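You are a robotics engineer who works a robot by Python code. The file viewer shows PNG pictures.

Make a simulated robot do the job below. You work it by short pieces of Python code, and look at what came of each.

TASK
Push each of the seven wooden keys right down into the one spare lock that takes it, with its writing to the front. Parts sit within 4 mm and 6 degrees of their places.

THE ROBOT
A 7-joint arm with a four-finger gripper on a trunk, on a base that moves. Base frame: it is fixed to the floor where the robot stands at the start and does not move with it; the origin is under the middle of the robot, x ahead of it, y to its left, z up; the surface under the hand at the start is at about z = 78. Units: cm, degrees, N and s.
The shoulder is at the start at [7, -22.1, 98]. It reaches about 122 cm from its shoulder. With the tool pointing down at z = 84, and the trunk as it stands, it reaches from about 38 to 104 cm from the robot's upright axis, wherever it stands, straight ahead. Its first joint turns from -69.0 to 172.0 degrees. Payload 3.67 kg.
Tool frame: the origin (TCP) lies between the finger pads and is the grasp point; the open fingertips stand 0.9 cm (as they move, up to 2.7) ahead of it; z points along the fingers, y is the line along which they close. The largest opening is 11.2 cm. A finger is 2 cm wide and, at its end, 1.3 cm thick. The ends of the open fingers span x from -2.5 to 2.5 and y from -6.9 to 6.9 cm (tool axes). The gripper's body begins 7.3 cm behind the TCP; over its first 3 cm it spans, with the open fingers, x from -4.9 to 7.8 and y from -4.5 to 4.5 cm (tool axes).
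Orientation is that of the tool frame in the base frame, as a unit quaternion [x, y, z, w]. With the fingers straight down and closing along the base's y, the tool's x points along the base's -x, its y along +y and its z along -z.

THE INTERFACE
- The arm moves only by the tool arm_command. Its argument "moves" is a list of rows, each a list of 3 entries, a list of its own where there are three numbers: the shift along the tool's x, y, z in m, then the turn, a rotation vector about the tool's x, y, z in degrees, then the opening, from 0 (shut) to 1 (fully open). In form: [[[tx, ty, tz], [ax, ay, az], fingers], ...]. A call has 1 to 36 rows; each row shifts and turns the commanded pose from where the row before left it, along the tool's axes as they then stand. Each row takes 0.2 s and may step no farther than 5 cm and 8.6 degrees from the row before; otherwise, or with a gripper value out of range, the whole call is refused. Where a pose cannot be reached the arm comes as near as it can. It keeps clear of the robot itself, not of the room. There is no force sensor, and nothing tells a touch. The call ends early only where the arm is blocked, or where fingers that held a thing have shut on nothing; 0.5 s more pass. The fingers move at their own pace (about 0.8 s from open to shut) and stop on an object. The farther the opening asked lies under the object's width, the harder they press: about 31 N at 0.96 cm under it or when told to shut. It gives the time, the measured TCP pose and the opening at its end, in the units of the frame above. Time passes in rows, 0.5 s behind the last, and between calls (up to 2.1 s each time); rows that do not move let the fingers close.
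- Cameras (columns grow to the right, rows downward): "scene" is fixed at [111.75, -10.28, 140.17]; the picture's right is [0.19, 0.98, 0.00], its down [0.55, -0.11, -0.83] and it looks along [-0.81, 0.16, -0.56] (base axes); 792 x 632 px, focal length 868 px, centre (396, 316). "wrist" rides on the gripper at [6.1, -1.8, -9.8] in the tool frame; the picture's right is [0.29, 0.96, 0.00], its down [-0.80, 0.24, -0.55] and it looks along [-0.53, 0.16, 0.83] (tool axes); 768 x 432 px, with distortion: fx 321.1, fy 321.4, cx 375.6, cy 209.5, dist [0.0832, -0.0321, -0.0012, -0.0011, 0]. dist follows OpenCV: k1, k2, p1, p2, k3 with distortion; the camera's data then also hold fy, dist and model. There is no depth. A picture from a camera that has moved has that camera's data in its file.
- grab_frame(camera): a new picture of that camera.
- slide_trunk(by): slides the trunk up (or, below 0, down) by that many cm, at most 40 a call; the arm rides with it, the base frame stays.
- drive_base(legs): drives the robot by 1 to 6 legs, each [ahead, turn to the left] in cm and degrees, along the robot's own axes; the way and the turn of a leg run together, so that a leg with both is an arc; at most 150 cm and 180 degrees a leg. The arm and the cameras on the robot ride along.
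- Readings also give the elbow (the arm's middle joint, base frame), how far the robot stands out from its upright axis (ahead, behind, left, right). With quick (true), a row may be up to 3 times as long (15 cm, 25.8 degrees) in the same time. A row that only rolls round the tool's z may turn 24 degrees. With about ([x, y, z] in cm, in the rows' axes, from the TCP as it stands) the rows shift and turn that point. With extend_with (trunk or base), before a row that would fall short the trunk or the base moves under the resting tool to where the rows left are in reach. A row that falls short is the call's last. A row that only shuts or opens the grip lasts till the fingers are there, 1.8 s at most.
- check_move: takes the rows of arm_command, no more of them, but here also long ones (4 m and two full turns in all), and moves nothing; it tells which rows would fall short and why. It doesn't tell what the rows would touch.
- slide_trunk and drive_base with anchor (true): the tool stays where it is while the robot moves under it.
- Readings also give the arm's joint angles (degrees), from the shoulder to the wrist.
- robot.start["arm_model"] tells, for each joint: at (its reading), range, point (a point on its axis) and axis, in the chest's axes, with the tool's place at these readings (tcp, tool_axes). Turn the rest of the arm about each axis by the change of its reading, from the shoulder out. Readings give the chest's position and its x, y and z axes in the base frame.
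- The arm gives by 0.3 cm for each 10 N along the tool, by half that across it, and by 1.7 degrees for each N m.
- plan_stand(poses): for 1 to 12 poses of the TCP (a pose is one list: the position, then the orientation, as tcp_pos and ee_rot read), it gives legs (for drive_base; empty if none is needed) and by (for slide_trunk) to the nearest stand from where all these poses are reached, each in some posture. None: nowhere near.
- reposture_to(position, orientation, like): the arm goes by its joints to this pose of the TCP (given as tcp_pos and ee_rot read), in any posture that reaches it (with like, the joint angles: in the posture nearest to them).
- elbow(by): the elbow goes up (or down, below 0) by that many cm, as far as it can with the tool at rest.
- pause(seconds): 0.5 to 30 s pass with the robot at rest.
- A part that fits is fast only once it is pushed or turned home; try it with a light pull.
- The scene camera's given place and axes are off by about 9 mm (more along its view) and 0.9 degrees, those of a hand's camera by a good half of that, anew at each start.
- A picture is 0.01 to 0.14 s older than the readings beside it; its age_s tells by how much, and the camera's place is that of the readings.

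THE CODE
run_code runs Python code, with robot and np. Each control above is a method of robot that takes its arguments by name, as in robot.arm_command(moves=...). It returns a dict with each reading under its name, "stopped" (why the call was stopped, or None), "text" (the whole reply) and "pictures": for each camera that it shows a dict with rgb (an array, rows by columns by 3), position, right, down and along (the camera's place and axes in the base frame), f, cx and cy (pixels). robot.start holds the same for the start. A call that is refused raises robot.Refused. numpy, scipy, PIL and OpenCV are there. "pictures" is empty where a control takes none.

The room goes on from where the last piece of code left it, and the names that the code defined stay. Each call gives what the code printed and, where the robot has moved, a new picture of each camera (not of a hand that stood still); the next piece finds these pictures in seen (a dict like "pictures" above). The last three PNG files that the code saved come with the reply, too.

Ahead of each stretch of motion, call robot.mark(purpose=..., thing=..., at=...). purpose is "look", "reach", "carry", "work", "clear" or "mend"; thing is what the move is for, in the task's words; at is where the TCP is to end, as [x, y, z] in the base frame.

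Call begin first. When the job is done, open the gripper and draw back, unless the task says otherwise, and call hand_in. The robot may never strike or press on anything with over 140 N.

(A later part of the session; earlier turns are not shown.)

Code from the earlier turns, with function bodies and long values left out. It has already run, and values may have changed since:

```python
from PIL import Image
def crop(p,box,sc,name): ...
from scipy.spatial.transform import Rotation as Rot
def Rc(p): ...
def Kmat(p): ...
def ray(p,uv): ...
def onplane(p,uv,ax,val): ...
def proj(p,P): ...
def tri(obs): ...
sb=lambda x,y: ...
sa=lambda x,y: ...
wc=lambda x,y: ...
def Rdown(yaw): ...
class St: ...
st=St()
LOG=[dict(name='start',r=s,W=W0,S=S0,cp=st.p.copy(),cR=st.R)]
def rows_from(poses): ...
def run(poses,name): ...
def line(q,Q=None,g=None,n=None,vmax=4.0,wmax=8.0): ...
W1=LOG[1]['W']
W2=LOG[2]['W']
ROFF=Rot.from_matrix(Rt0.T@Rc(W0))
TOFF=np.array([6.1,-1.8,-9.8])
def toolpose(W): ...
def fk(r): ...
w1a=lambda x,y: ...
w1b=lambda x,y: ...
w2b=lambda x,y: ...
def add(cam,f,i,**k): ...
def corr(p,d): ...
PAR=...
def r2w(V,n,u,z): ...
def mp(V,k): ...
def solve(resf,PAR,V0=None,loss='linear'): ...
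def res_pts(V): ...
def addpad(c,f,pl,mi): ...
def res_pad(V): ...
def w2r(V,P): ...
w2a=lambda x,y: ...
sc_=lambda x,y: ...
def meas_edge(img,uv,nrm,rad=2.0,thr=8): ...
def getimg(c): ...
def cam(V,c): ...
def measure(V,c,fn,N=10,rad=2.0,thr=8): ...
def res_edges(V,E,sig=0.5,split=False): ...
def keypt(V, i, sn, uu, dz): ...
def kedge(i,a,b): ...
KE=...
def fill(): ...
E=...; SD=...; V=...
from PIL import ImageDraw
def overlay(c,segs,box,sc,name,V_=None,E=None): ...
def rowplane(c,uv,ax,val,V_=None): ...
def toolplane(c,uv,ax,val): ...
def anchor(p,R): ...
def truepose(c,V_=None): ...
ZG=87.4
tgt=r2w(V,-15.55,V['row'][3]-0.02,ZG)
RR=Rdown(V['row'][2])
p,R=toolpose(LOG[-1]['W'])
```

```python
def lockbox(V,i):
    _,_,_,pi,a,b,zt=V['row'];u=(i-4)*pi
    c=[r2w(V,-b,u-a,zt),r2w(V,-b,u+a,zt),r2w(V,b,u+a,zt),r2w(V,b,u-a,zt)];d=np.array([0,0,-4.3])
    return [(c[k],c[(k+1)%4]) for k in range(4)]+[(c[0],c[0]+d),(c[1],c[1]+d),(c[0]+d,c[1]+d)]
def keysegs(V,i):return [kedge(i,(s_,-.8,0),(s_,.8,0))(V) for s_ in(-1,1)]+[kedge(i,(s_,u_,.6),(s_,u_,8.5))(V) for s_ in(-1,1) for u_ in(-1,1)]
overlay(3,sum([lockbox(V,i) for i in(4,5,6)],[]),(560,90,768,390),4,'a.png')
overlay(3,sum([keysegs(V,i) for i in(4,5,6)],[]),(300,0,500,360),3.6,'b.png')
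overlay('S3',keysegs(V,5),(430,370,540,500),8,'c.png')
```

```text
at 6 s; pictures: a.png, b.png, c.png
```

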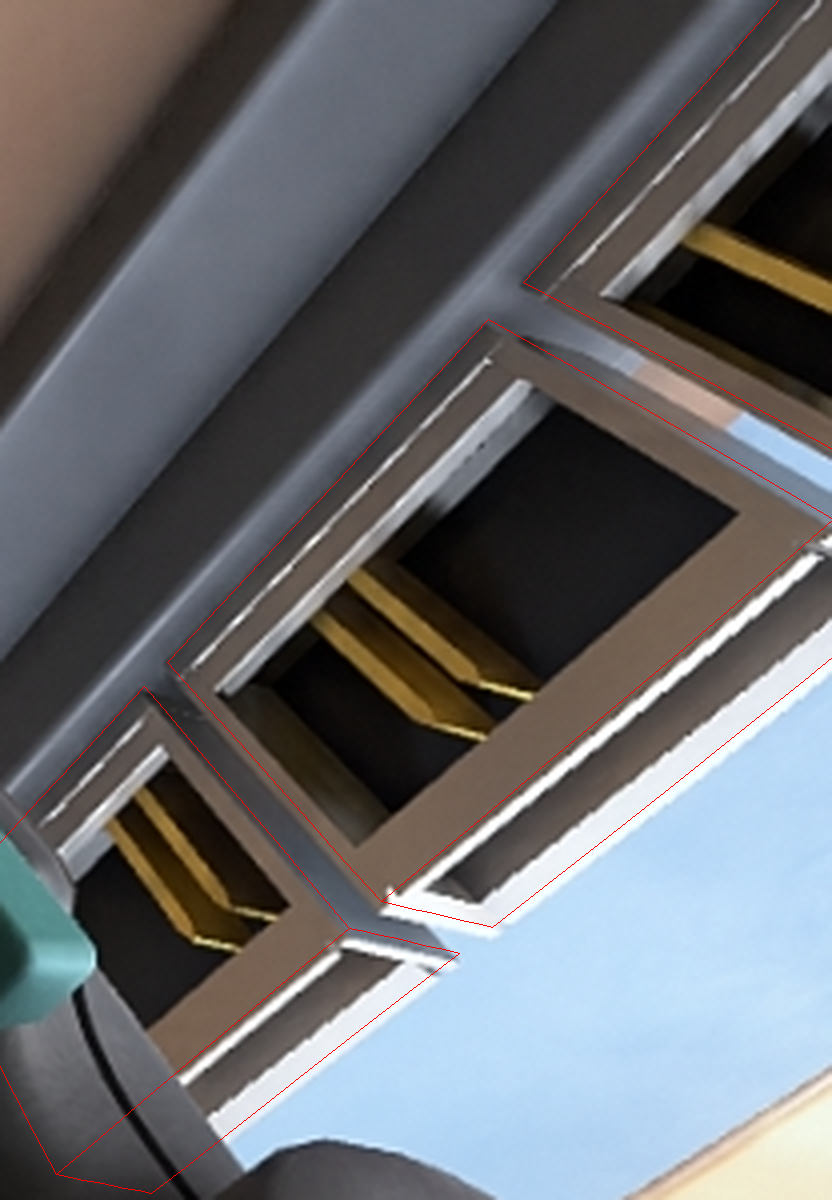

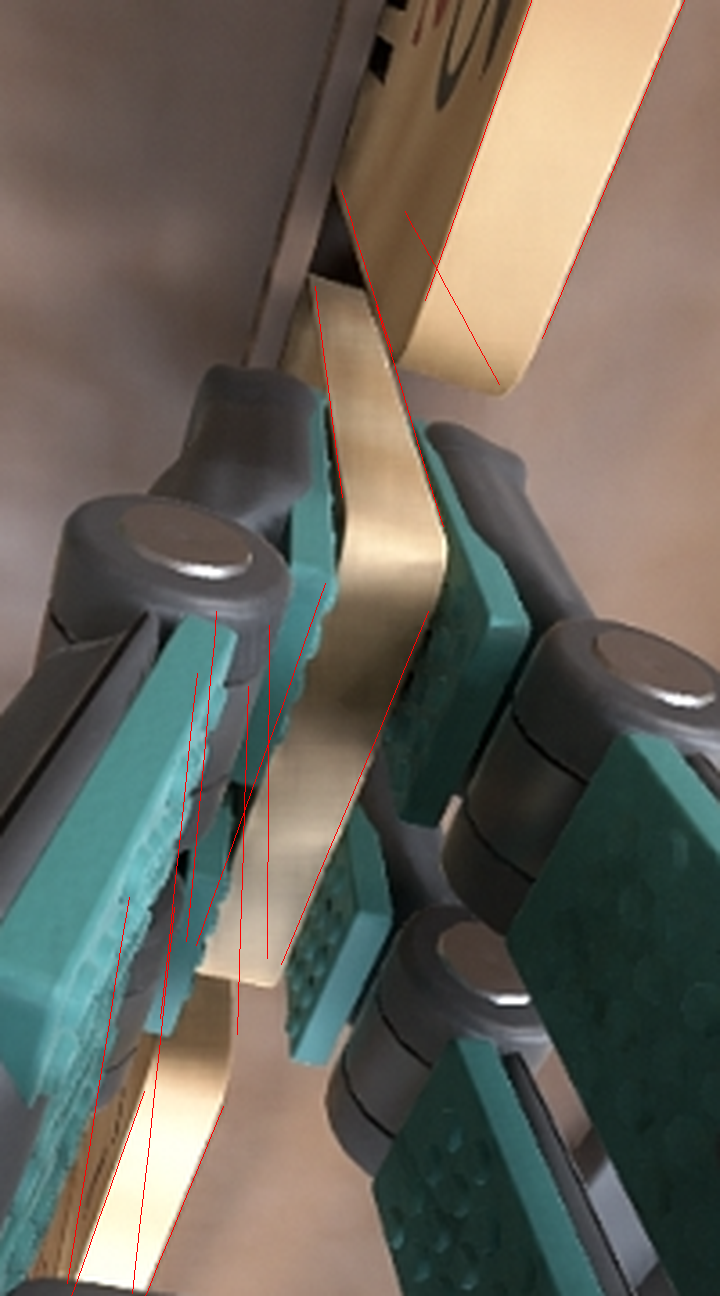

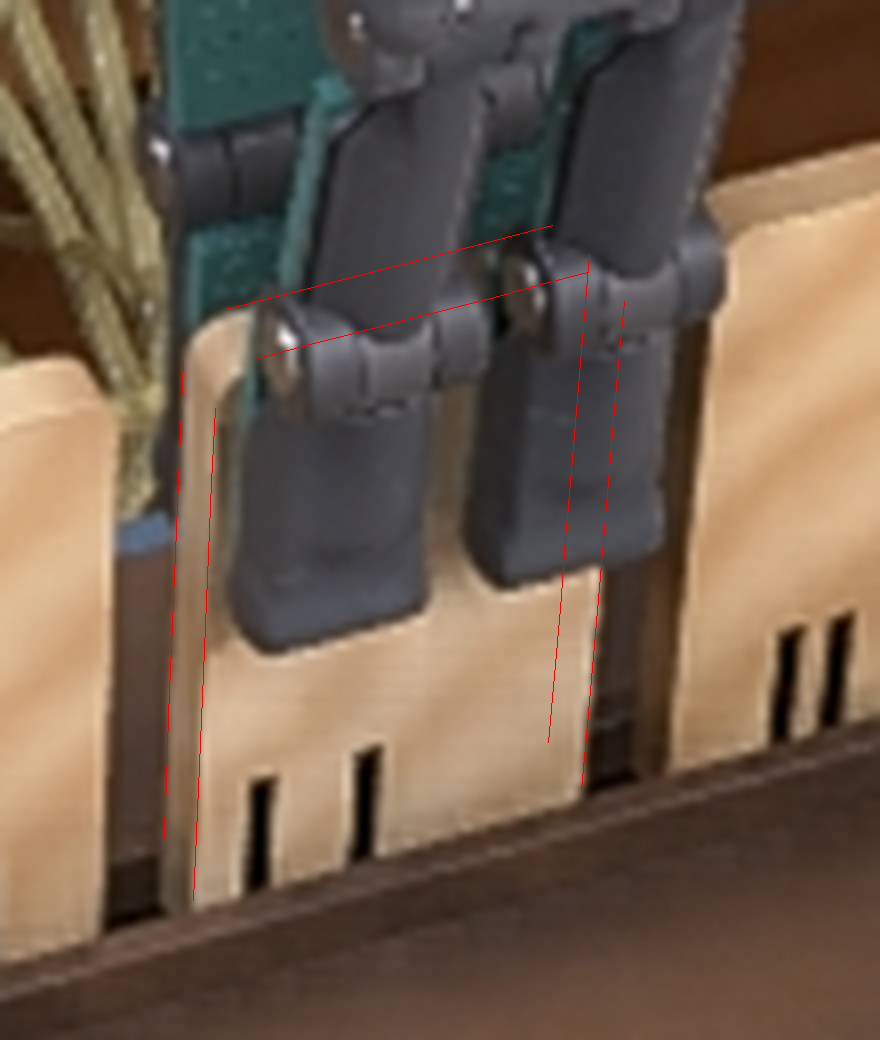

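```python
def fused(c):
    p,R=toolpose(LOG[c]['W']);r=LOG[c]['r'];Q=Rot.from_quat(r['ee_rot'])
    return (p+np.array(r['tcp_pos']))/2,R*Rot.from_rotvec((R.inv()*Q).as_rotvec()/2)
def curve(ctrl,Q,gf,vmax=4.2,v0=1.4,v1=0.9):
    P=np.array(ctrl,float)
    for _ in range(5):
        P=np.vstack([P[:1],np.stack([.75*P[:-1]+.25*P[1:],.25*P[:-1]+.75*P[1:]],1).reshape(-1,3),P[-1:]])
    S=np.r_[0,np.cumsum(np.linalg.norm(np.diff(P,axis=0),axis=1))]
    n=2
    while True:
        k=np.arange(n);w=np.minimum(vmax,np.minimum(v0*(k+1),v1*(n-k)))
        if w.sum()>=S[-1]:break
        n+=1
    t=np.cumsum(w)/w.sum();rv=(st.R.inv()*Q).as_rotvec()
    return [(np.array([np.interp(x*S[-1],S,P[:,j]) for j in range(3)]),st.R*Rot.from_rotvec(rv*x),gf(x)) for x in t]
def boxgap(c1,h1,c2,h2):return np.linalg.norm(np.maximum(np.abs(np.array(c1)-c2)-np.array(h1)-h2,0))
inrack=set(range(1,8));inlock=set()
def clearance(poses,held=True,skipk=(),skipl=()):
    pi=V['row'][3];obs=[('K%d'%i,[-15.55,(i-4)*pi,83.7],[.45,2.6,4.9]) for i in inrack if i not in skipk]+[('KL%d'%i,[0,(i-4)*pi,87.5],[.45,2.6,4.9]) for i in inlock if i not in skipl]+[('locks',[0,0,83],[.8,22.3,3.65])]
    best=(99,);prev=st.p
    for q,Q,g in poses:
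        for t in(.25,.5,.75,1):
            c=w2r(V,prev+(q-prev)*t);h=max(g*11.2,.9)/2
            parts=[(c+[sg*(h+1.3),0,-2.7+5],[1.3,2.8,5]) for sg in(-1,1)]+([(c+[0,0,-3.85],[.45,2.6,4.9])] if held else [])
            for nm,oc,oh in obs:
                for pc,ph in parts:best=min(best,(round(boxgap(pc,ph,oc,oh),2),nm,tuple(np.round(c,1).tolist())))
        prev=q
    return best
def carry_path(j,zh):
    n0,u0,z0=w2r(V,st.p);u1=(j-4)*V['row'][3]
    ctrl=[(n0,u0,z0),(n0,u0,z0+5),(n0+5,u0,zh+1.0),(-5.5,u1,zh+1.5),(0,u1,zh+1.2),(0,u1,zh)]
    return curve([r2w(V,*c) for c in ctrl],Rdown(V['row'][2]),lambda x:0.0)
anchor(*fused(3));inrack.discard(5)
ps=carry_path(1,96.2);print(len(ps),clearance(ps));print(np.array([w2r(V,p[0]) for p in ps]))
print(robot.check_move(moves=rows_from(ps))['text'])
robot.mark(purpose='carry',thing='fifth wooden key to its spare lock',at=[float(x) for x in r2w(V,0,-3*V['row'][3],91.3)])
r=run(ps,'hoverL1')
p,R=toolpose(LOG[-1]['W']);print(w2r(V,p),np.degrees((R*RR.inv()).as_rotvec()))
```

```text
13 (np.float64(0.8), 'locks', (-0.0, -19.3, 96.2))
[[-15.519   6.467  88.957]
 [-15.289   6.467  91.614]
 [-13.039   6.467  94.89 ]
 [-10.778   3.887  96.552]
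 [ -9.503   0.123  97.12 ]
 [ -8.551  -3.774  97.373]
 [ -7.748  -7.712  97.475]
 [ -6.847 -11.629  97.544]
 [ -5.671 -15.471  97.595]
 [ -4.081 -18.51   97.599]
 [ -1.758 -19.28   97.472]
 [ -0.114 -19.28   97.026]
 [ -0.    -19.28   96.2  ]]
every row is in reach
4 hoverL1 t 8.9 stopped None tcp [73.22, -14.24, 96.14] err [-0.026  0.034 -0.06 ] roterr [-0.074 -0.087  0.118] open 0.92 J [131.0, 35.4, 57.0, 100.4, 121.0, 79.3, -47.1]
[ -0.035 -19.229  96.157] [-0.187 -0.164  0.044]
at 9 s; pictures: scene, wrist
```

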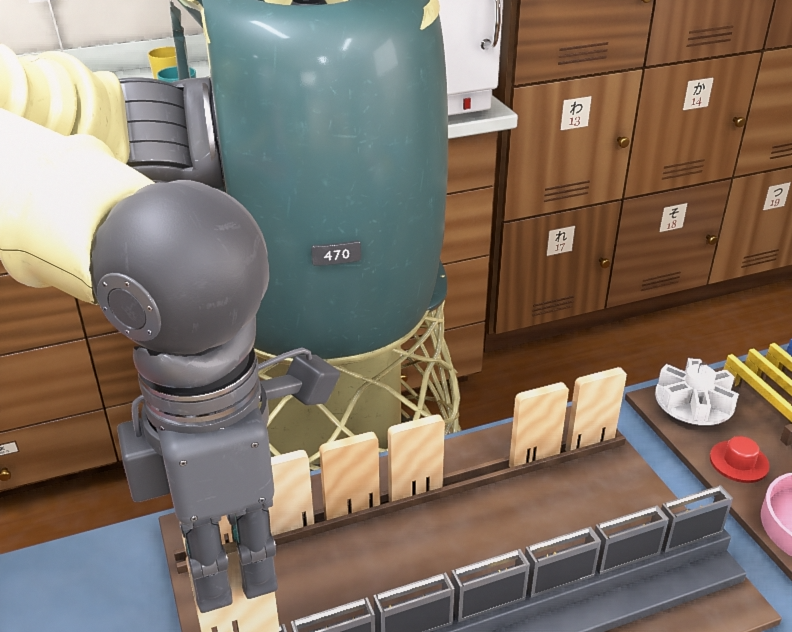

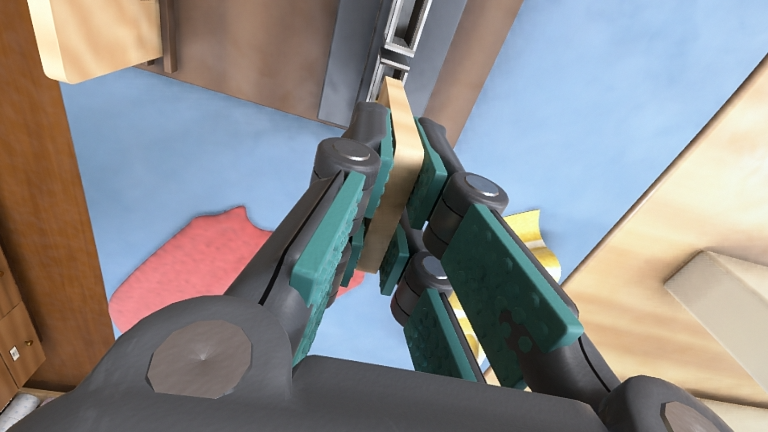

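```python
overlay(4,sum([lockbox(V,i) for i in(1,2)],[]),(350,0,450,130),10,'a.png')
crop(LOG[4]['W'],(365,30,435,100),16,'b.png')
crop(LOG[4]['S'],(170,540,330,632),8,'c.png')
```

```text
at 9 s; pictures: a.png, b.png, c.png
```

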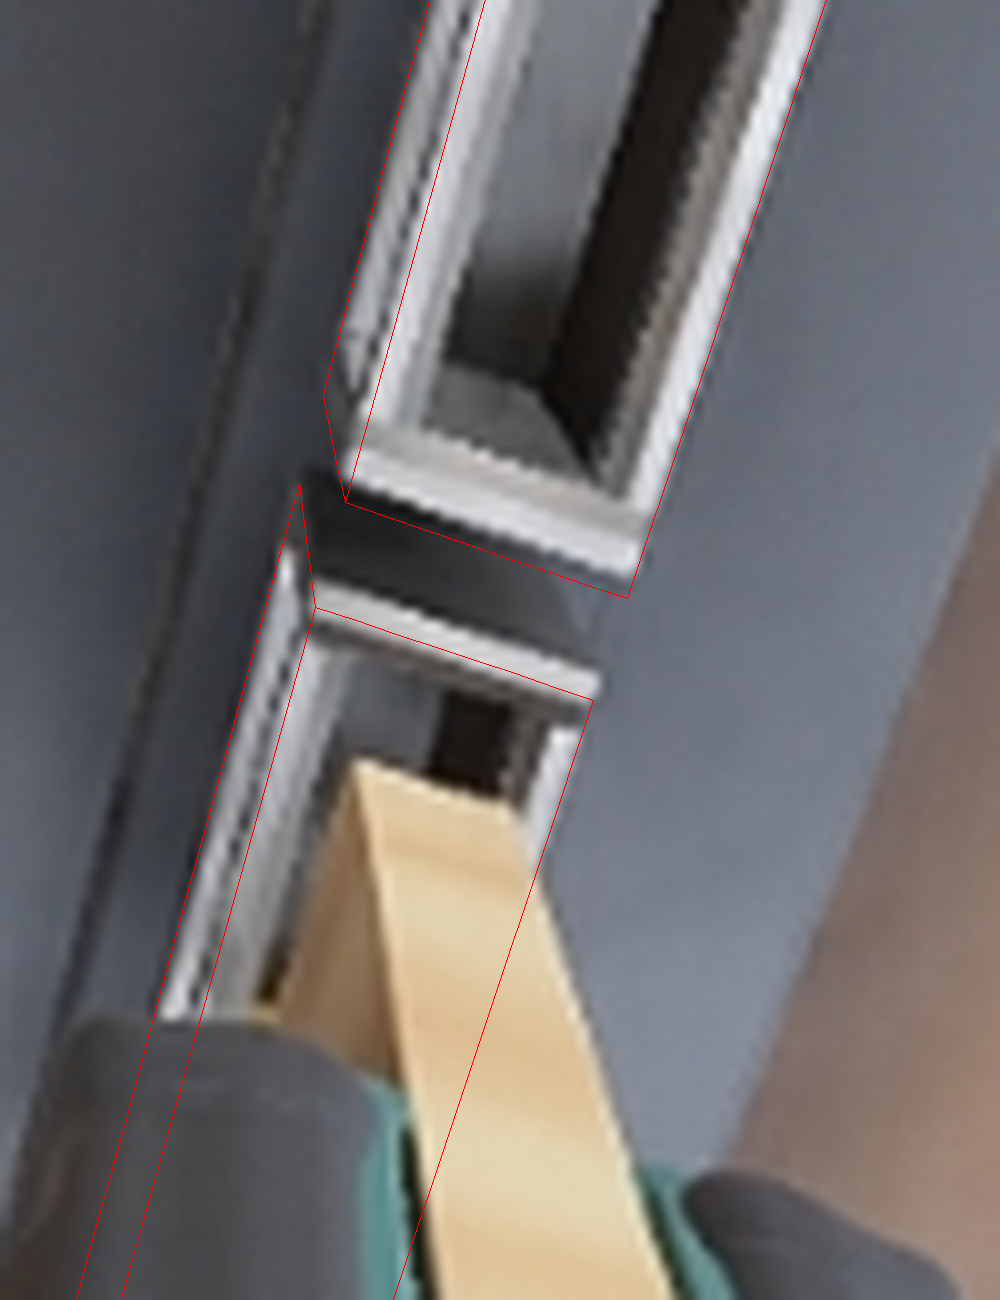

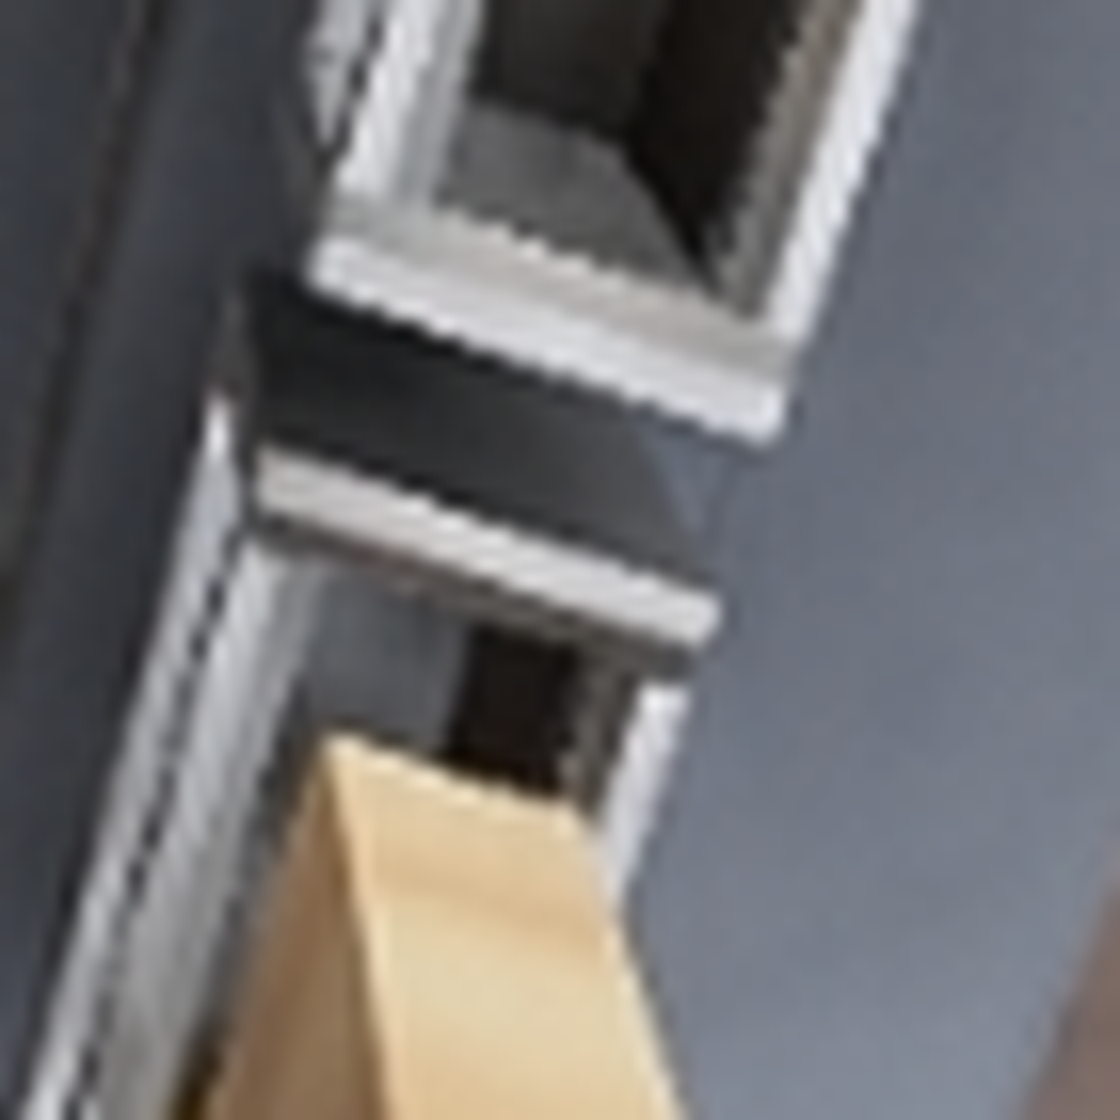

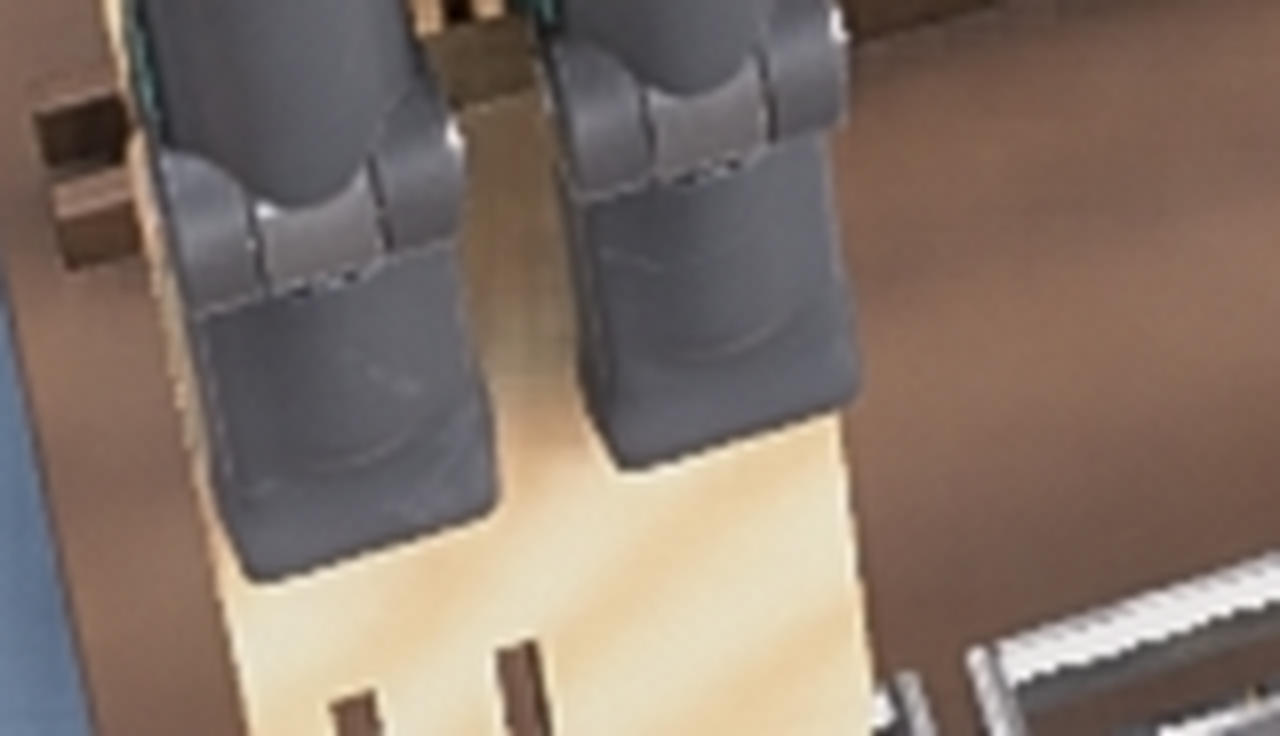

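```python
w4b=lambda x,y:(365+x/16,30+y/16)
add(4,w4b,2,Fm=(302,283),Bm=(770,443));add(4,w4b,1,Fp=(264,443),Bp=(724,598))
w3a=lambda x,y:(560+x/4,90+y/4)
add(3,w3a,5,Fm=(381,910),Bm=(492,939));add(3,w3a,4,Fp=(348,935),Bp=(458,961))
def set_noise(c): PAR['n%d'%c]=(np.zeros(6),[.06]*3+[.1]*3)
VIEWS=[0,1,2,3,4]
for c in VIEWS:set_noise(c)
def res_read(V,views=None):
    out=[]
    for c in views or VIEWS:
        p,R=truepose(c,V);r=LOG[c]['r'];out+=[(p-r['tcp_pos'])/.07,np.degrees((R*Rot.from_quat(r['ee_rot']).inv()).as_rotvec())/.12]
    return np.concatenate(out)
def heldpt(V,h,c,sn,uu,dz):
    kw,kt,_=V['kd'];x,y,z,*rv=V[h];p,R=truepose(c,V)
    return p+R.apply(np.array([x,y,z])+Rot.from_rotvec(np.radians(rv)).apply([uu*kw,sn*kt,dz]))
def hedge(h,c,a,b):return lambda V:(heldpt(V,h,c,*a),heldpt(V,h,c,*b))
PAR['h5']=(np.array([0,0,-1.,0,0,0]),[.3,.05,.3,.4,1,.3]);fill()
def held_wrist(h,c):return [(c,hedge(h,c,(1,1,.8),(1,1,8.3))),(c,hedge(h,c,(-1,1,4.2),(-1,1,8.3))),(c,hedge(h,c,(1,-.75,0),(1,.75,0)))]
KE+=held_wrist('h5',4)+held_wrist('h5',3)+[('S3',hedge('h5',3,(1,1,5),(1,1,8))),('S3',hedge('h5',3,(-1,-1,.8),(-1,-1,7.5))),('S4',hedge('h5',4,(1,1,5.2),(1,1,8.5))),('S4',hedge('h5',4,(-1,-1,4),(-1,-1,8)))]
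KE+=[(3,kedge(6,(-1,-.75,0),(-1,0,0))),(3,kedge(6,(1,-.75,0),(1,0,0))),(3,kedge(6,(-1,-1,1),(-1,-1,8))),(3,kedge(4,(1,-.3,0),(1,.75,0))),(3,kedge(4,(-1,-.3,0),(-1,.75,0))),(4,kedge(1,(1,-1,.8),(1,-1,8))),(4,kedge(1,(-1,-.75,0),(-1,.75,0)))]
def allres(V):return np.concatenate([res_pts(V),res_pad(V),res_edges(V,E,0.7),res_read(V)])
import time;t0=time.time()
for it in range(2):
    E=[e for e in(measure(V,c,fn,rad=3.5 if it==0 else 2) for c,fn in KE) if e]
    V,SD,o=solve(allres,PAR,V,'soft_l1')
print(time.time()-t0)
for k in V:print(k,V[k],SD[k])
print(np.std(res_pts(V))*.5,np.std(res_pad(V))*.7,[round(float(np.mean(x)*.5),2) for x in res_edges(V,E,split=True)]);print(res_read(V).reshape(-1,6))
for c in(3,4):print(c,'tcp',w2r(V,truepose(c)[0]),'top',w2r(V,heldpt(V,'h5',c,0,0,0)),'foot',w2r(V,heldpt(V,'h5',c,0,-1,9.7)),w2r(V,heldpt(V,'h5',c,0,1,9.7)))
def heldsegs(h,c,V_=None):return [hedge(h,c,(s_,-1,d),(s_,1,d))(V_ or V) for s_ in(-1,1) for d in(0,9.7)]+[hedge(h,c,(s_,u_,0),(s_,u_,9.7))(V_ or V) for s_ in(-1,1) for u_ in(-1,1)]
overlay(4,sum([lockbox(V,i) for i in(1,2)],[])+heldsegs('h5',4),(340,0,450,290),5,'a.png',E=E)
overlay('S4',sum([lockbox(V,i) for i in(1,2)],[])+heldsegs('h5',4),(170,520,330,632),8,'c.png',E=E)
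```

```text
23.58633279800415
w [-0.42   0.059  0.341 -0.005  0.374  0.27 ] [0.022 0.047 0.102 0.093 0.085 0.054]
s [-0.581 -0.632 -0.777 -0.846  0.227  0.5  ] [0.107 0.274 0.149 0.208 0.079 0.076]
row [70.073  4.774  9.311  6.396  2.943  0.799 86.712] [0.046 0.04  0.073 0.011 0.007 0.005 0.117]
bc [74.063 29.184 78.952] [0.069 0.065 0.142]
n0 [-0.032 -0.04   0.035  0.013  0.014  0.045] [0.041 0.041 0.04  0.067 0.065 0.059]
n1 [ 0.005 -0.019  0.006 -0.018  0.001 -0.022] [0.037 0.038 0.031 0.066 0.06  0.056]
n2 [ 0.012  0.031 -0.025 -0.031  0.05  -0.043] [0.031 0.035 0.034 0.068 0.065 0.056]
padx [1.496 0.984] [0.012 0.009]
padh [5.649 4.599 2.535] [0.04  0.034 0.021]
padz [0.909 1.799 2.582] [0.075 0.081 0.083]
kd [ 2.591  0.444 88.671] [0.007 0.003 0.115]
k1 [-0.008 -0.028  0.085 -0.061] [0.036 0.027 0.303 0.289]
k2 [ 0.001  0.002 -0.015  0.038] [0.039 0.027 0.381 0.375]
k3 [-0.001  0.029 -0.004  0.223] [0.039 0.028 0.347 0.319]
k4 [-0.001 -0.012 -0.04  -0.011] [0.038 0.027 0.331 0.242]
k5 [ 0.01  -0.008 -0.094 -0.107] [0.034 0.024 0.243 0.219]
k6 [ 0.003 -0.019 -0.048 -0.135] [0.033 0.026 0.216 0.239]
k7 [-0.004 -0.002 -0.041 -0.029] [0.037 0.039 0.357 0.321]
kn [-15.489] [0.046]
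n3 [ 0.034 -0.012  0.026  0.007  0.129 -0.05 ] [0.031 0.036 0.035 0.071 0.074 0.06 ]
n4 [ 0.     0.017  0.007  0.014  0.019 -0.083] [0.039 0.041 0.039 0.075 0.072 0.071]
h5 [-0.096 -0.016 -1.054 -0.057 -0.083  0.058] [0.048 0.03  0.124 0.227 0.297 0.194]
0.2909638798020222 0.25640960250066996 [-0.07, 0.19, -0.31, -0.02, -0.09, 0.11, -0.06, -0.36, 0.61, -0.03, 0.07, -0.14, 0.12, 0.04, -0.13, 0.15, 0.14, 0.04, 0.02, 0.02, -0.02, 0.07, -0.06, 0.02, -0.09, 0.12, -0.02, 0.01, 0.0, 0.02, -0.1, 0.29, -0.44, 0.12, -0.08, 0.05, 0.04, 0.01, 0.08, -0.16, -0.02, 0.06, -0.12, -0.03, 0.33, -0.26, 0.17, 0.08, 0.05, 0.01, 0.08, -0.03]
[[-0.134  0.626  1.524  0.45   0.289 -1.058]
 [-0.13  -1.372 -1.094  0.606  0.814 -0.314]
 [-0.157  0.316 -0.535  0.173  0.488 -0.114]
 [-0.241  1.215  0.928 -0.286  0.69  -0.731]
 [-0.094 -0.021  0.275 -0.951 -0.359  0.05 ]]
3 tcp [-15.432   6.493  87.635] top [-15.444   6.397  88.689] foot [-15.479   3.791  78.993] [-15.474   8.973  78.985]
4 tcp [  0.023 -19.273  96.159] top [  0.005 -19.366  97.213] foot [  0.033 -22.006  87.527] [  0.029 -16.824  87.5  ]
at 9 s; pictures: a.png, c.png
```

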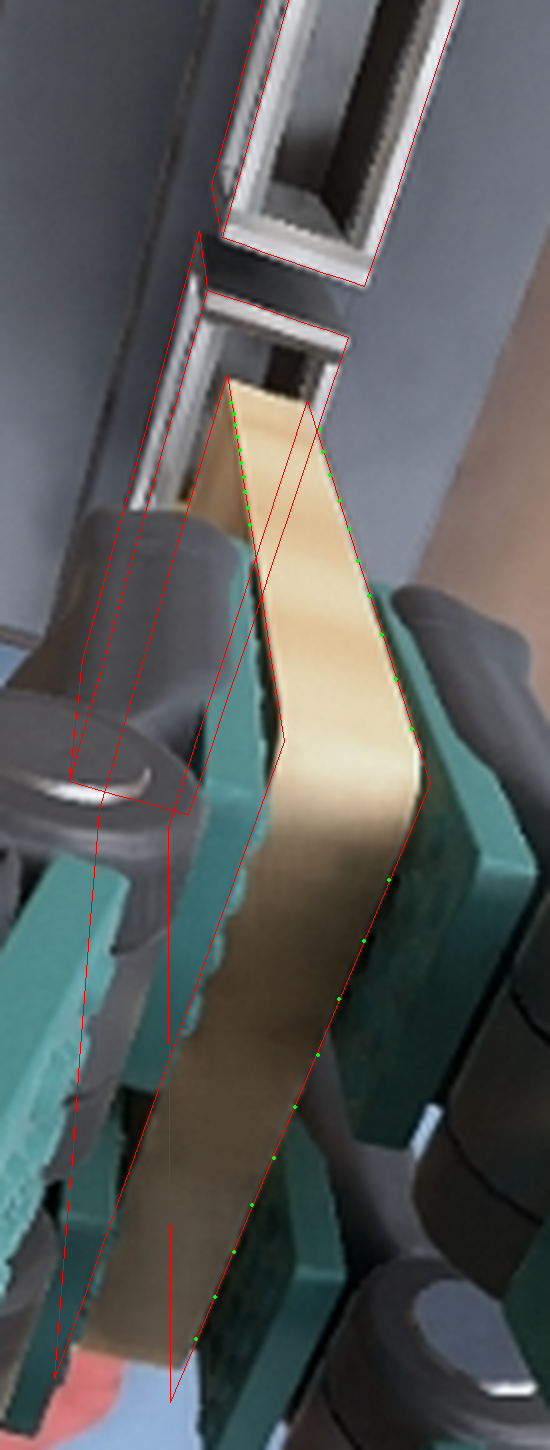

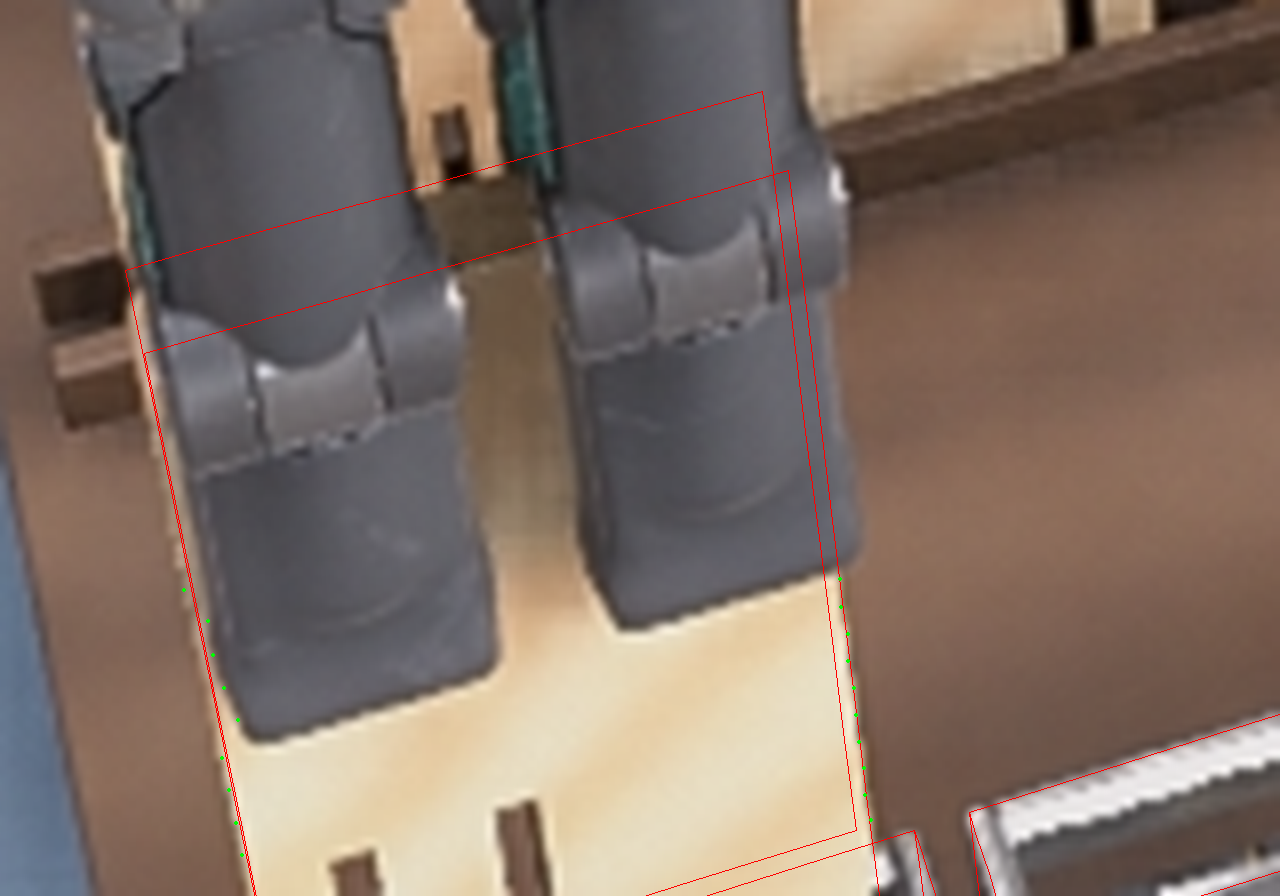

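```python
slots={1:[sa(305,735),sa(336,726)],2:[sa(464,689),sa(616,647)],3:[sa(796,595),sa(884,572)],4:[sa(1056,523),sa(1111,508)],5:[sb(131,468),sb(183,453)],6:[sb(396,394),sb(421,386)],7:[sb(600,338),sb(696,310)]}
SL={i:[rowplane('S',uv,0,V['kn'][0]+.45)[1]-(i-4)*V['row'][3] for uv in l] for i,l in slots.items()};print({i:np.round(v,2) for i,v in SL.items()})
MATCH={1:5,2:3,3:7,4:1,5:6,6:2,7:4}
ws=[(r2w(V,-.45,(j-4)*V['row'][3]+u,85.5),r2w(V,.45,(j-4)*V['row'][3]+u,85.5)) for j,i in MATCH.items() for u in SL[i]]
overlay(0,ws,(0,40,160,110),9,'a.png');overlay(1,ws,(215,80,575,305),4,'b.png');overlay(4,ws,(350,0,450,130),7,'c.png')
```

```text
{1: array([1.04, 1.73]), 2: array([-1.78,  1.72]), 3: array([-0.4 ,  1.74]), 4: array([-0.38,  1.01]), 5: array([-1.77, -0.41]), 6: array([-1.07, -0.39]), 7: array([-1.76,  1.  ])}
at 9 s; pictures: a.png, b.png, c.png
```

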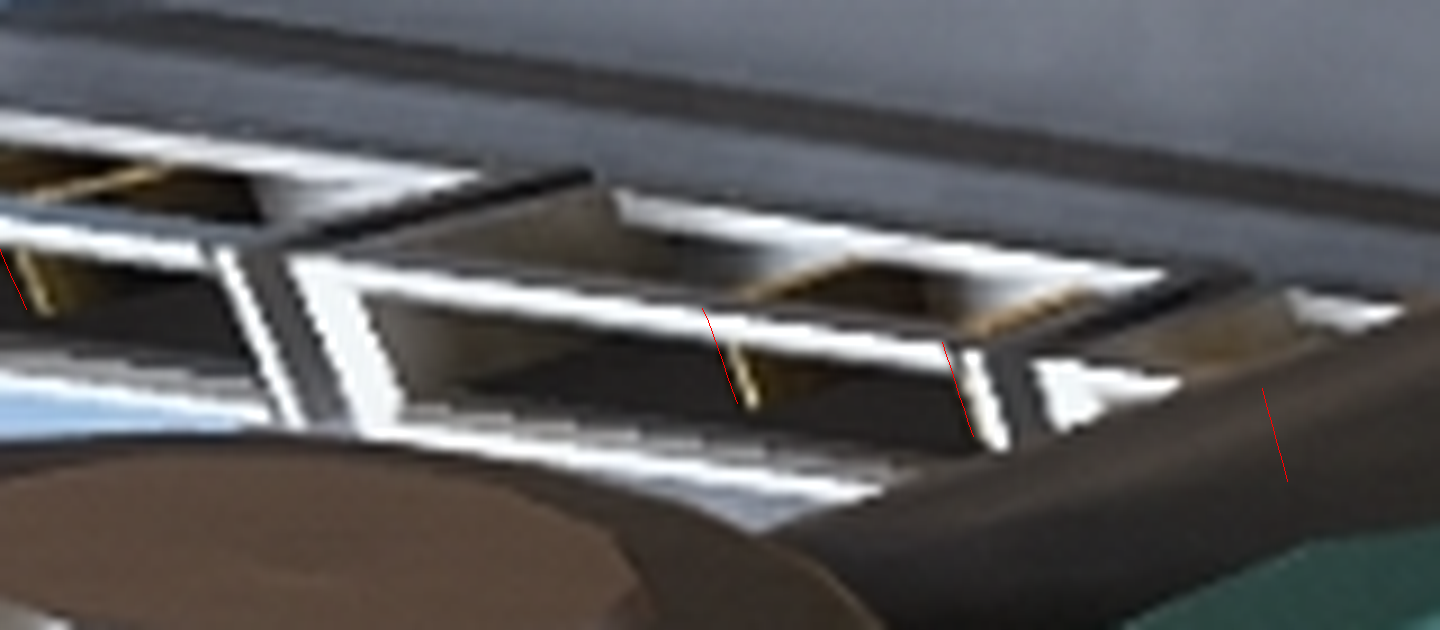

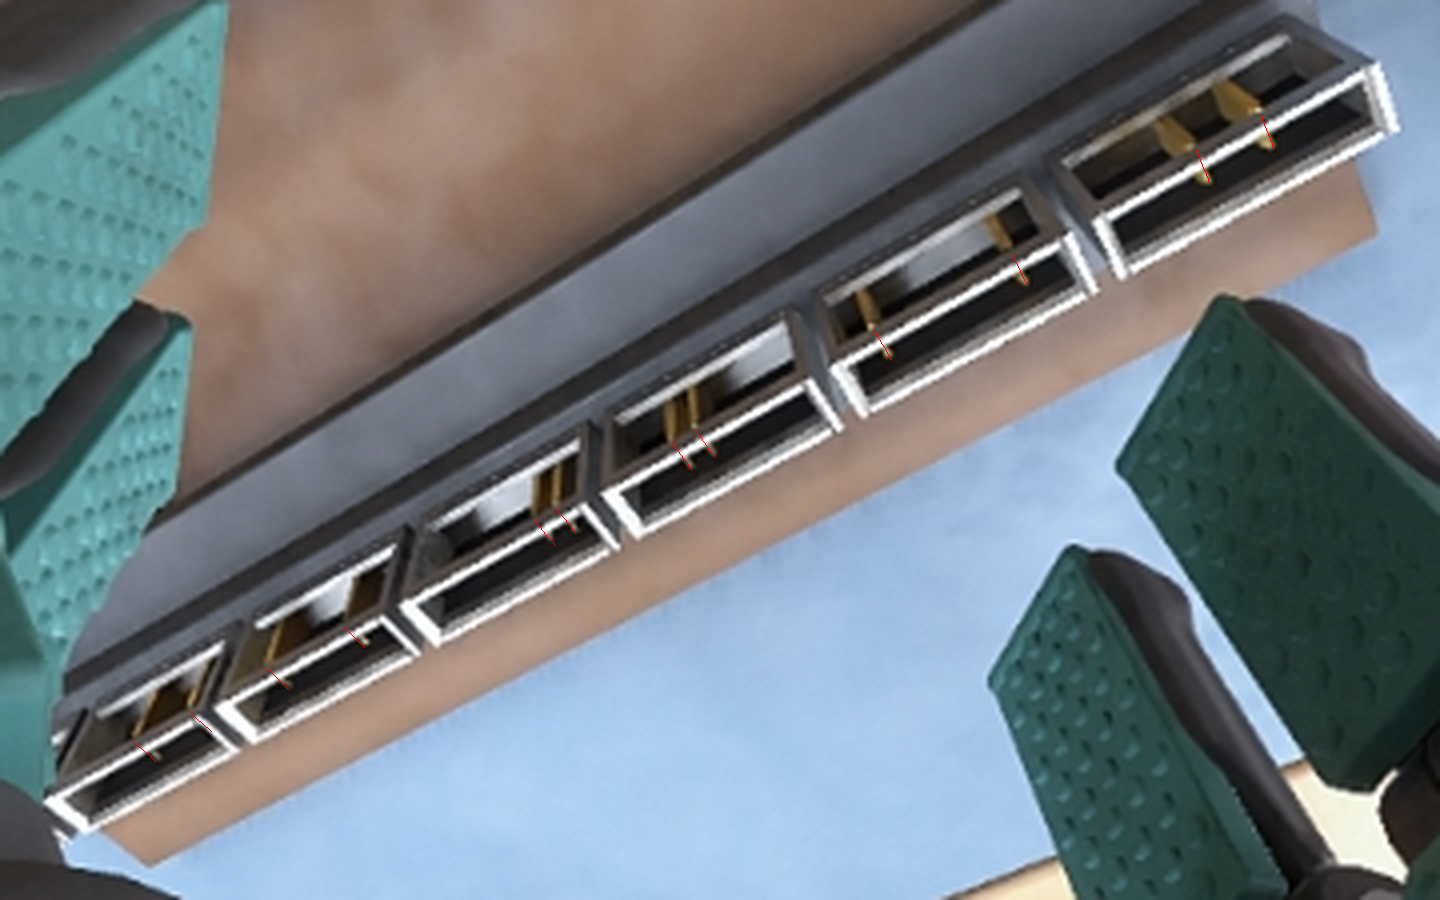

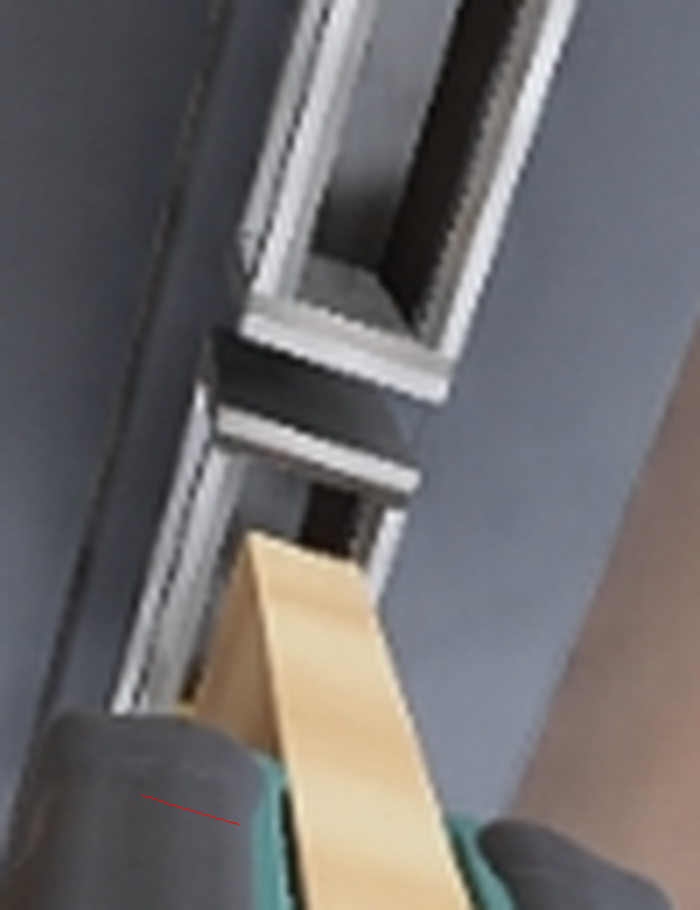

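```python
KL=9.7
def tool_for_key(h,j,zfoot):
    x,y,z,*rv=V[h];Rk=Rdown(V['row'][2]);R=Rk*Rot.from_rotvec(np.radians(rv)).inv()
    return r2w(V,0,(j-4)*V['row'][3],zfoot+KL)-R.apply([x,y,z]),R
print('floor',rowplane(2,w2b(620,282),0,.5),rowplane(2,w2b(440,525),0,.5),rowplane(3,w3a(480,480),0,.5))
anchor(*truepose(4))
robot.mark(purpose='work',thing='push the fifth wooden key down into its spare lock',at=[float(x) for x in tool_for_key('h5',1,82.7)[0]])
r=run([(*tool_for_key('h5',1,z),0.0) for z in(87.3,86.9,86.4,85.8,85.1)],'enterL1')
p,R=fused(5);print(w2r(V,p),w2r(V,st.p),np.degrees((R*st.R.inv()).as_rotvec()))
overlay(5,sum([lockbox(V,i) for i in(1,2)],[])+heldsegs('h5',5),(340,0,450,290),5,'a.png')
```

```text
floor [ 0.5   14.322 82.733] [ 0.5   11.204 82.769] [ 0.5    7.555 82.738]
5 enterL1 t 10.4 stopped None tcp [73.3, -14.14, 93.79] err [ 0.123 -0.077  0.044] roterr [-0.147 -0.157  0.037] open 0.92 J [129.7, 35.4, 56.3, 101.3, 119.8, 77.4, -46.4]
[  0.109 -19.156  93.759] [  0.015 -19.091  93.746] [-0.1   -0.213 -0.001]
at 10 s; pictures: scene, wrist, a.png
```

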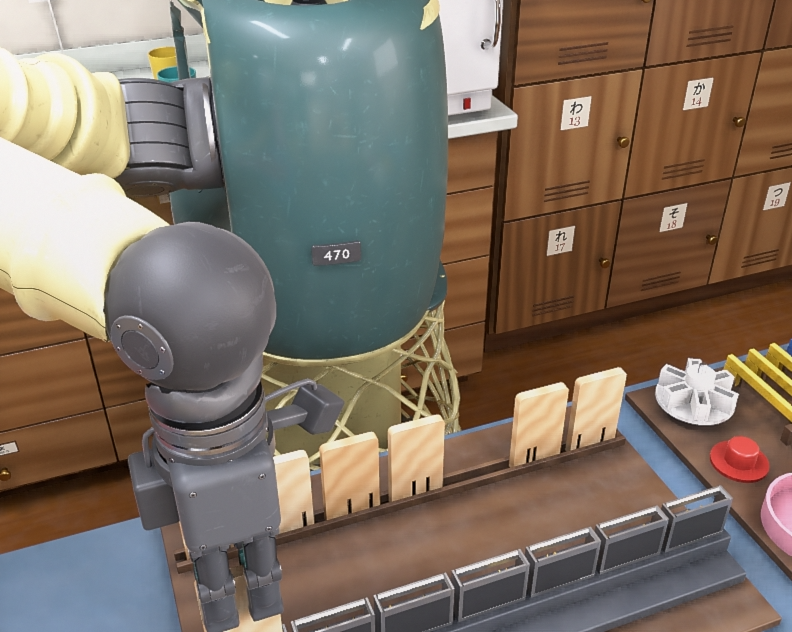

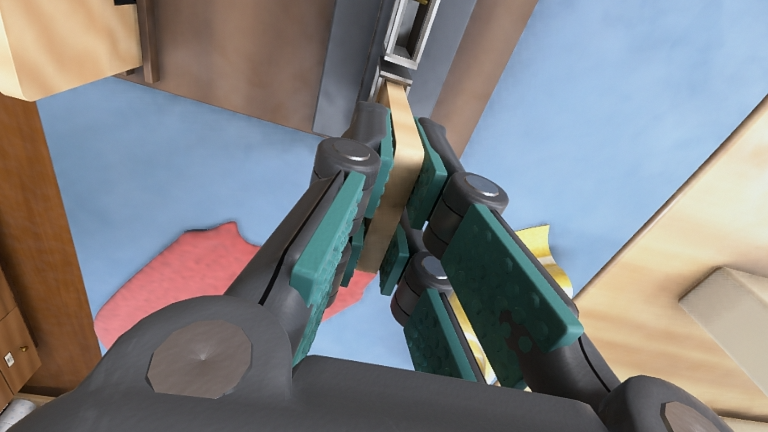

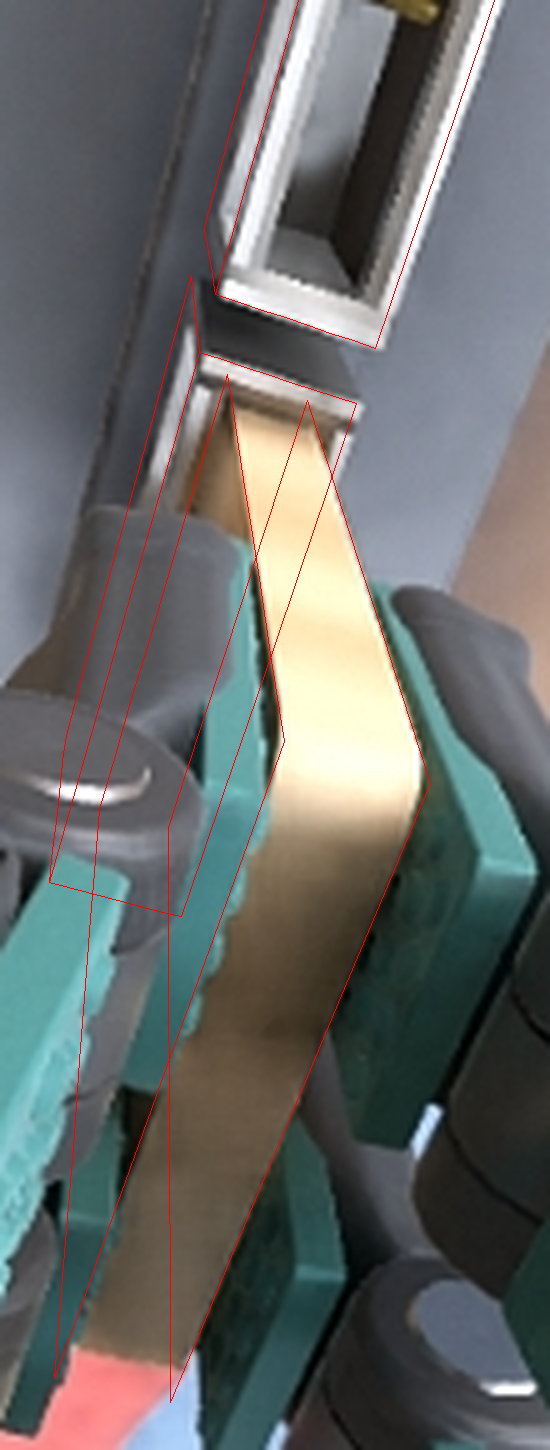

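```python
r=run([(*tool_for_key('h5',1,z),0.0) for z in(84.5,83.8,83.2,82.8,82.5,82.25)],'homeL1')
p,R=fused(6);print(w2r(V,p),w2r(V,st.p),np.degrees((R*st.R.inv()).as_rotvec()));print(r['text'])
overlay(6,sum([lockbox(V,i) for i in(1,2)],[])+heldsegs('h5',6),(340,0,450,290),5,'a.png')
```

```text
6 homeL1 t 11.8 stopped None tcp [73.24, -14.03, 91.21] err [0.063 0.033 0.314] roterr [-0.234 -0.083  0.037] open 0.92 J [128.3, 35.3, 55.5, 102.2, 118.4, 75.5, -45.6]
[  0.123 -19.064  91.244] [  0.015 -19.091  90.896] [-0.219 -0.119  0.032]
time: 11.8
tcp_pos: [73.24, -14.03, 91.21]
ee_rot: [0.647, 0.763, -0.001, 0.001]
opening: 0.92
joint angles: [128.3, 35.3, 55.5, 102.2, 118.4, 75.5, -45.6]
elbow: [42.96, -49.49, 123.93]
joints allow a turn about the tool's z of: [250.0, -130.0]
trunk travel left (down, up): [-42.8, 41.2]
robot x, y, heading: [-0.18, -0.1, 0.1]
stands out: [79.4, 28.0, 30.0, 59.3]
chest position: [-0.03, 0.04, 97.98]
chest axes: [[1.0, -0.0001, 0.0004], [0.0001, 1.0, 0.0005], [-0.0004, -0.0005, 1.0]]
at 12 s; pictures: scene, wrist, a.png
```

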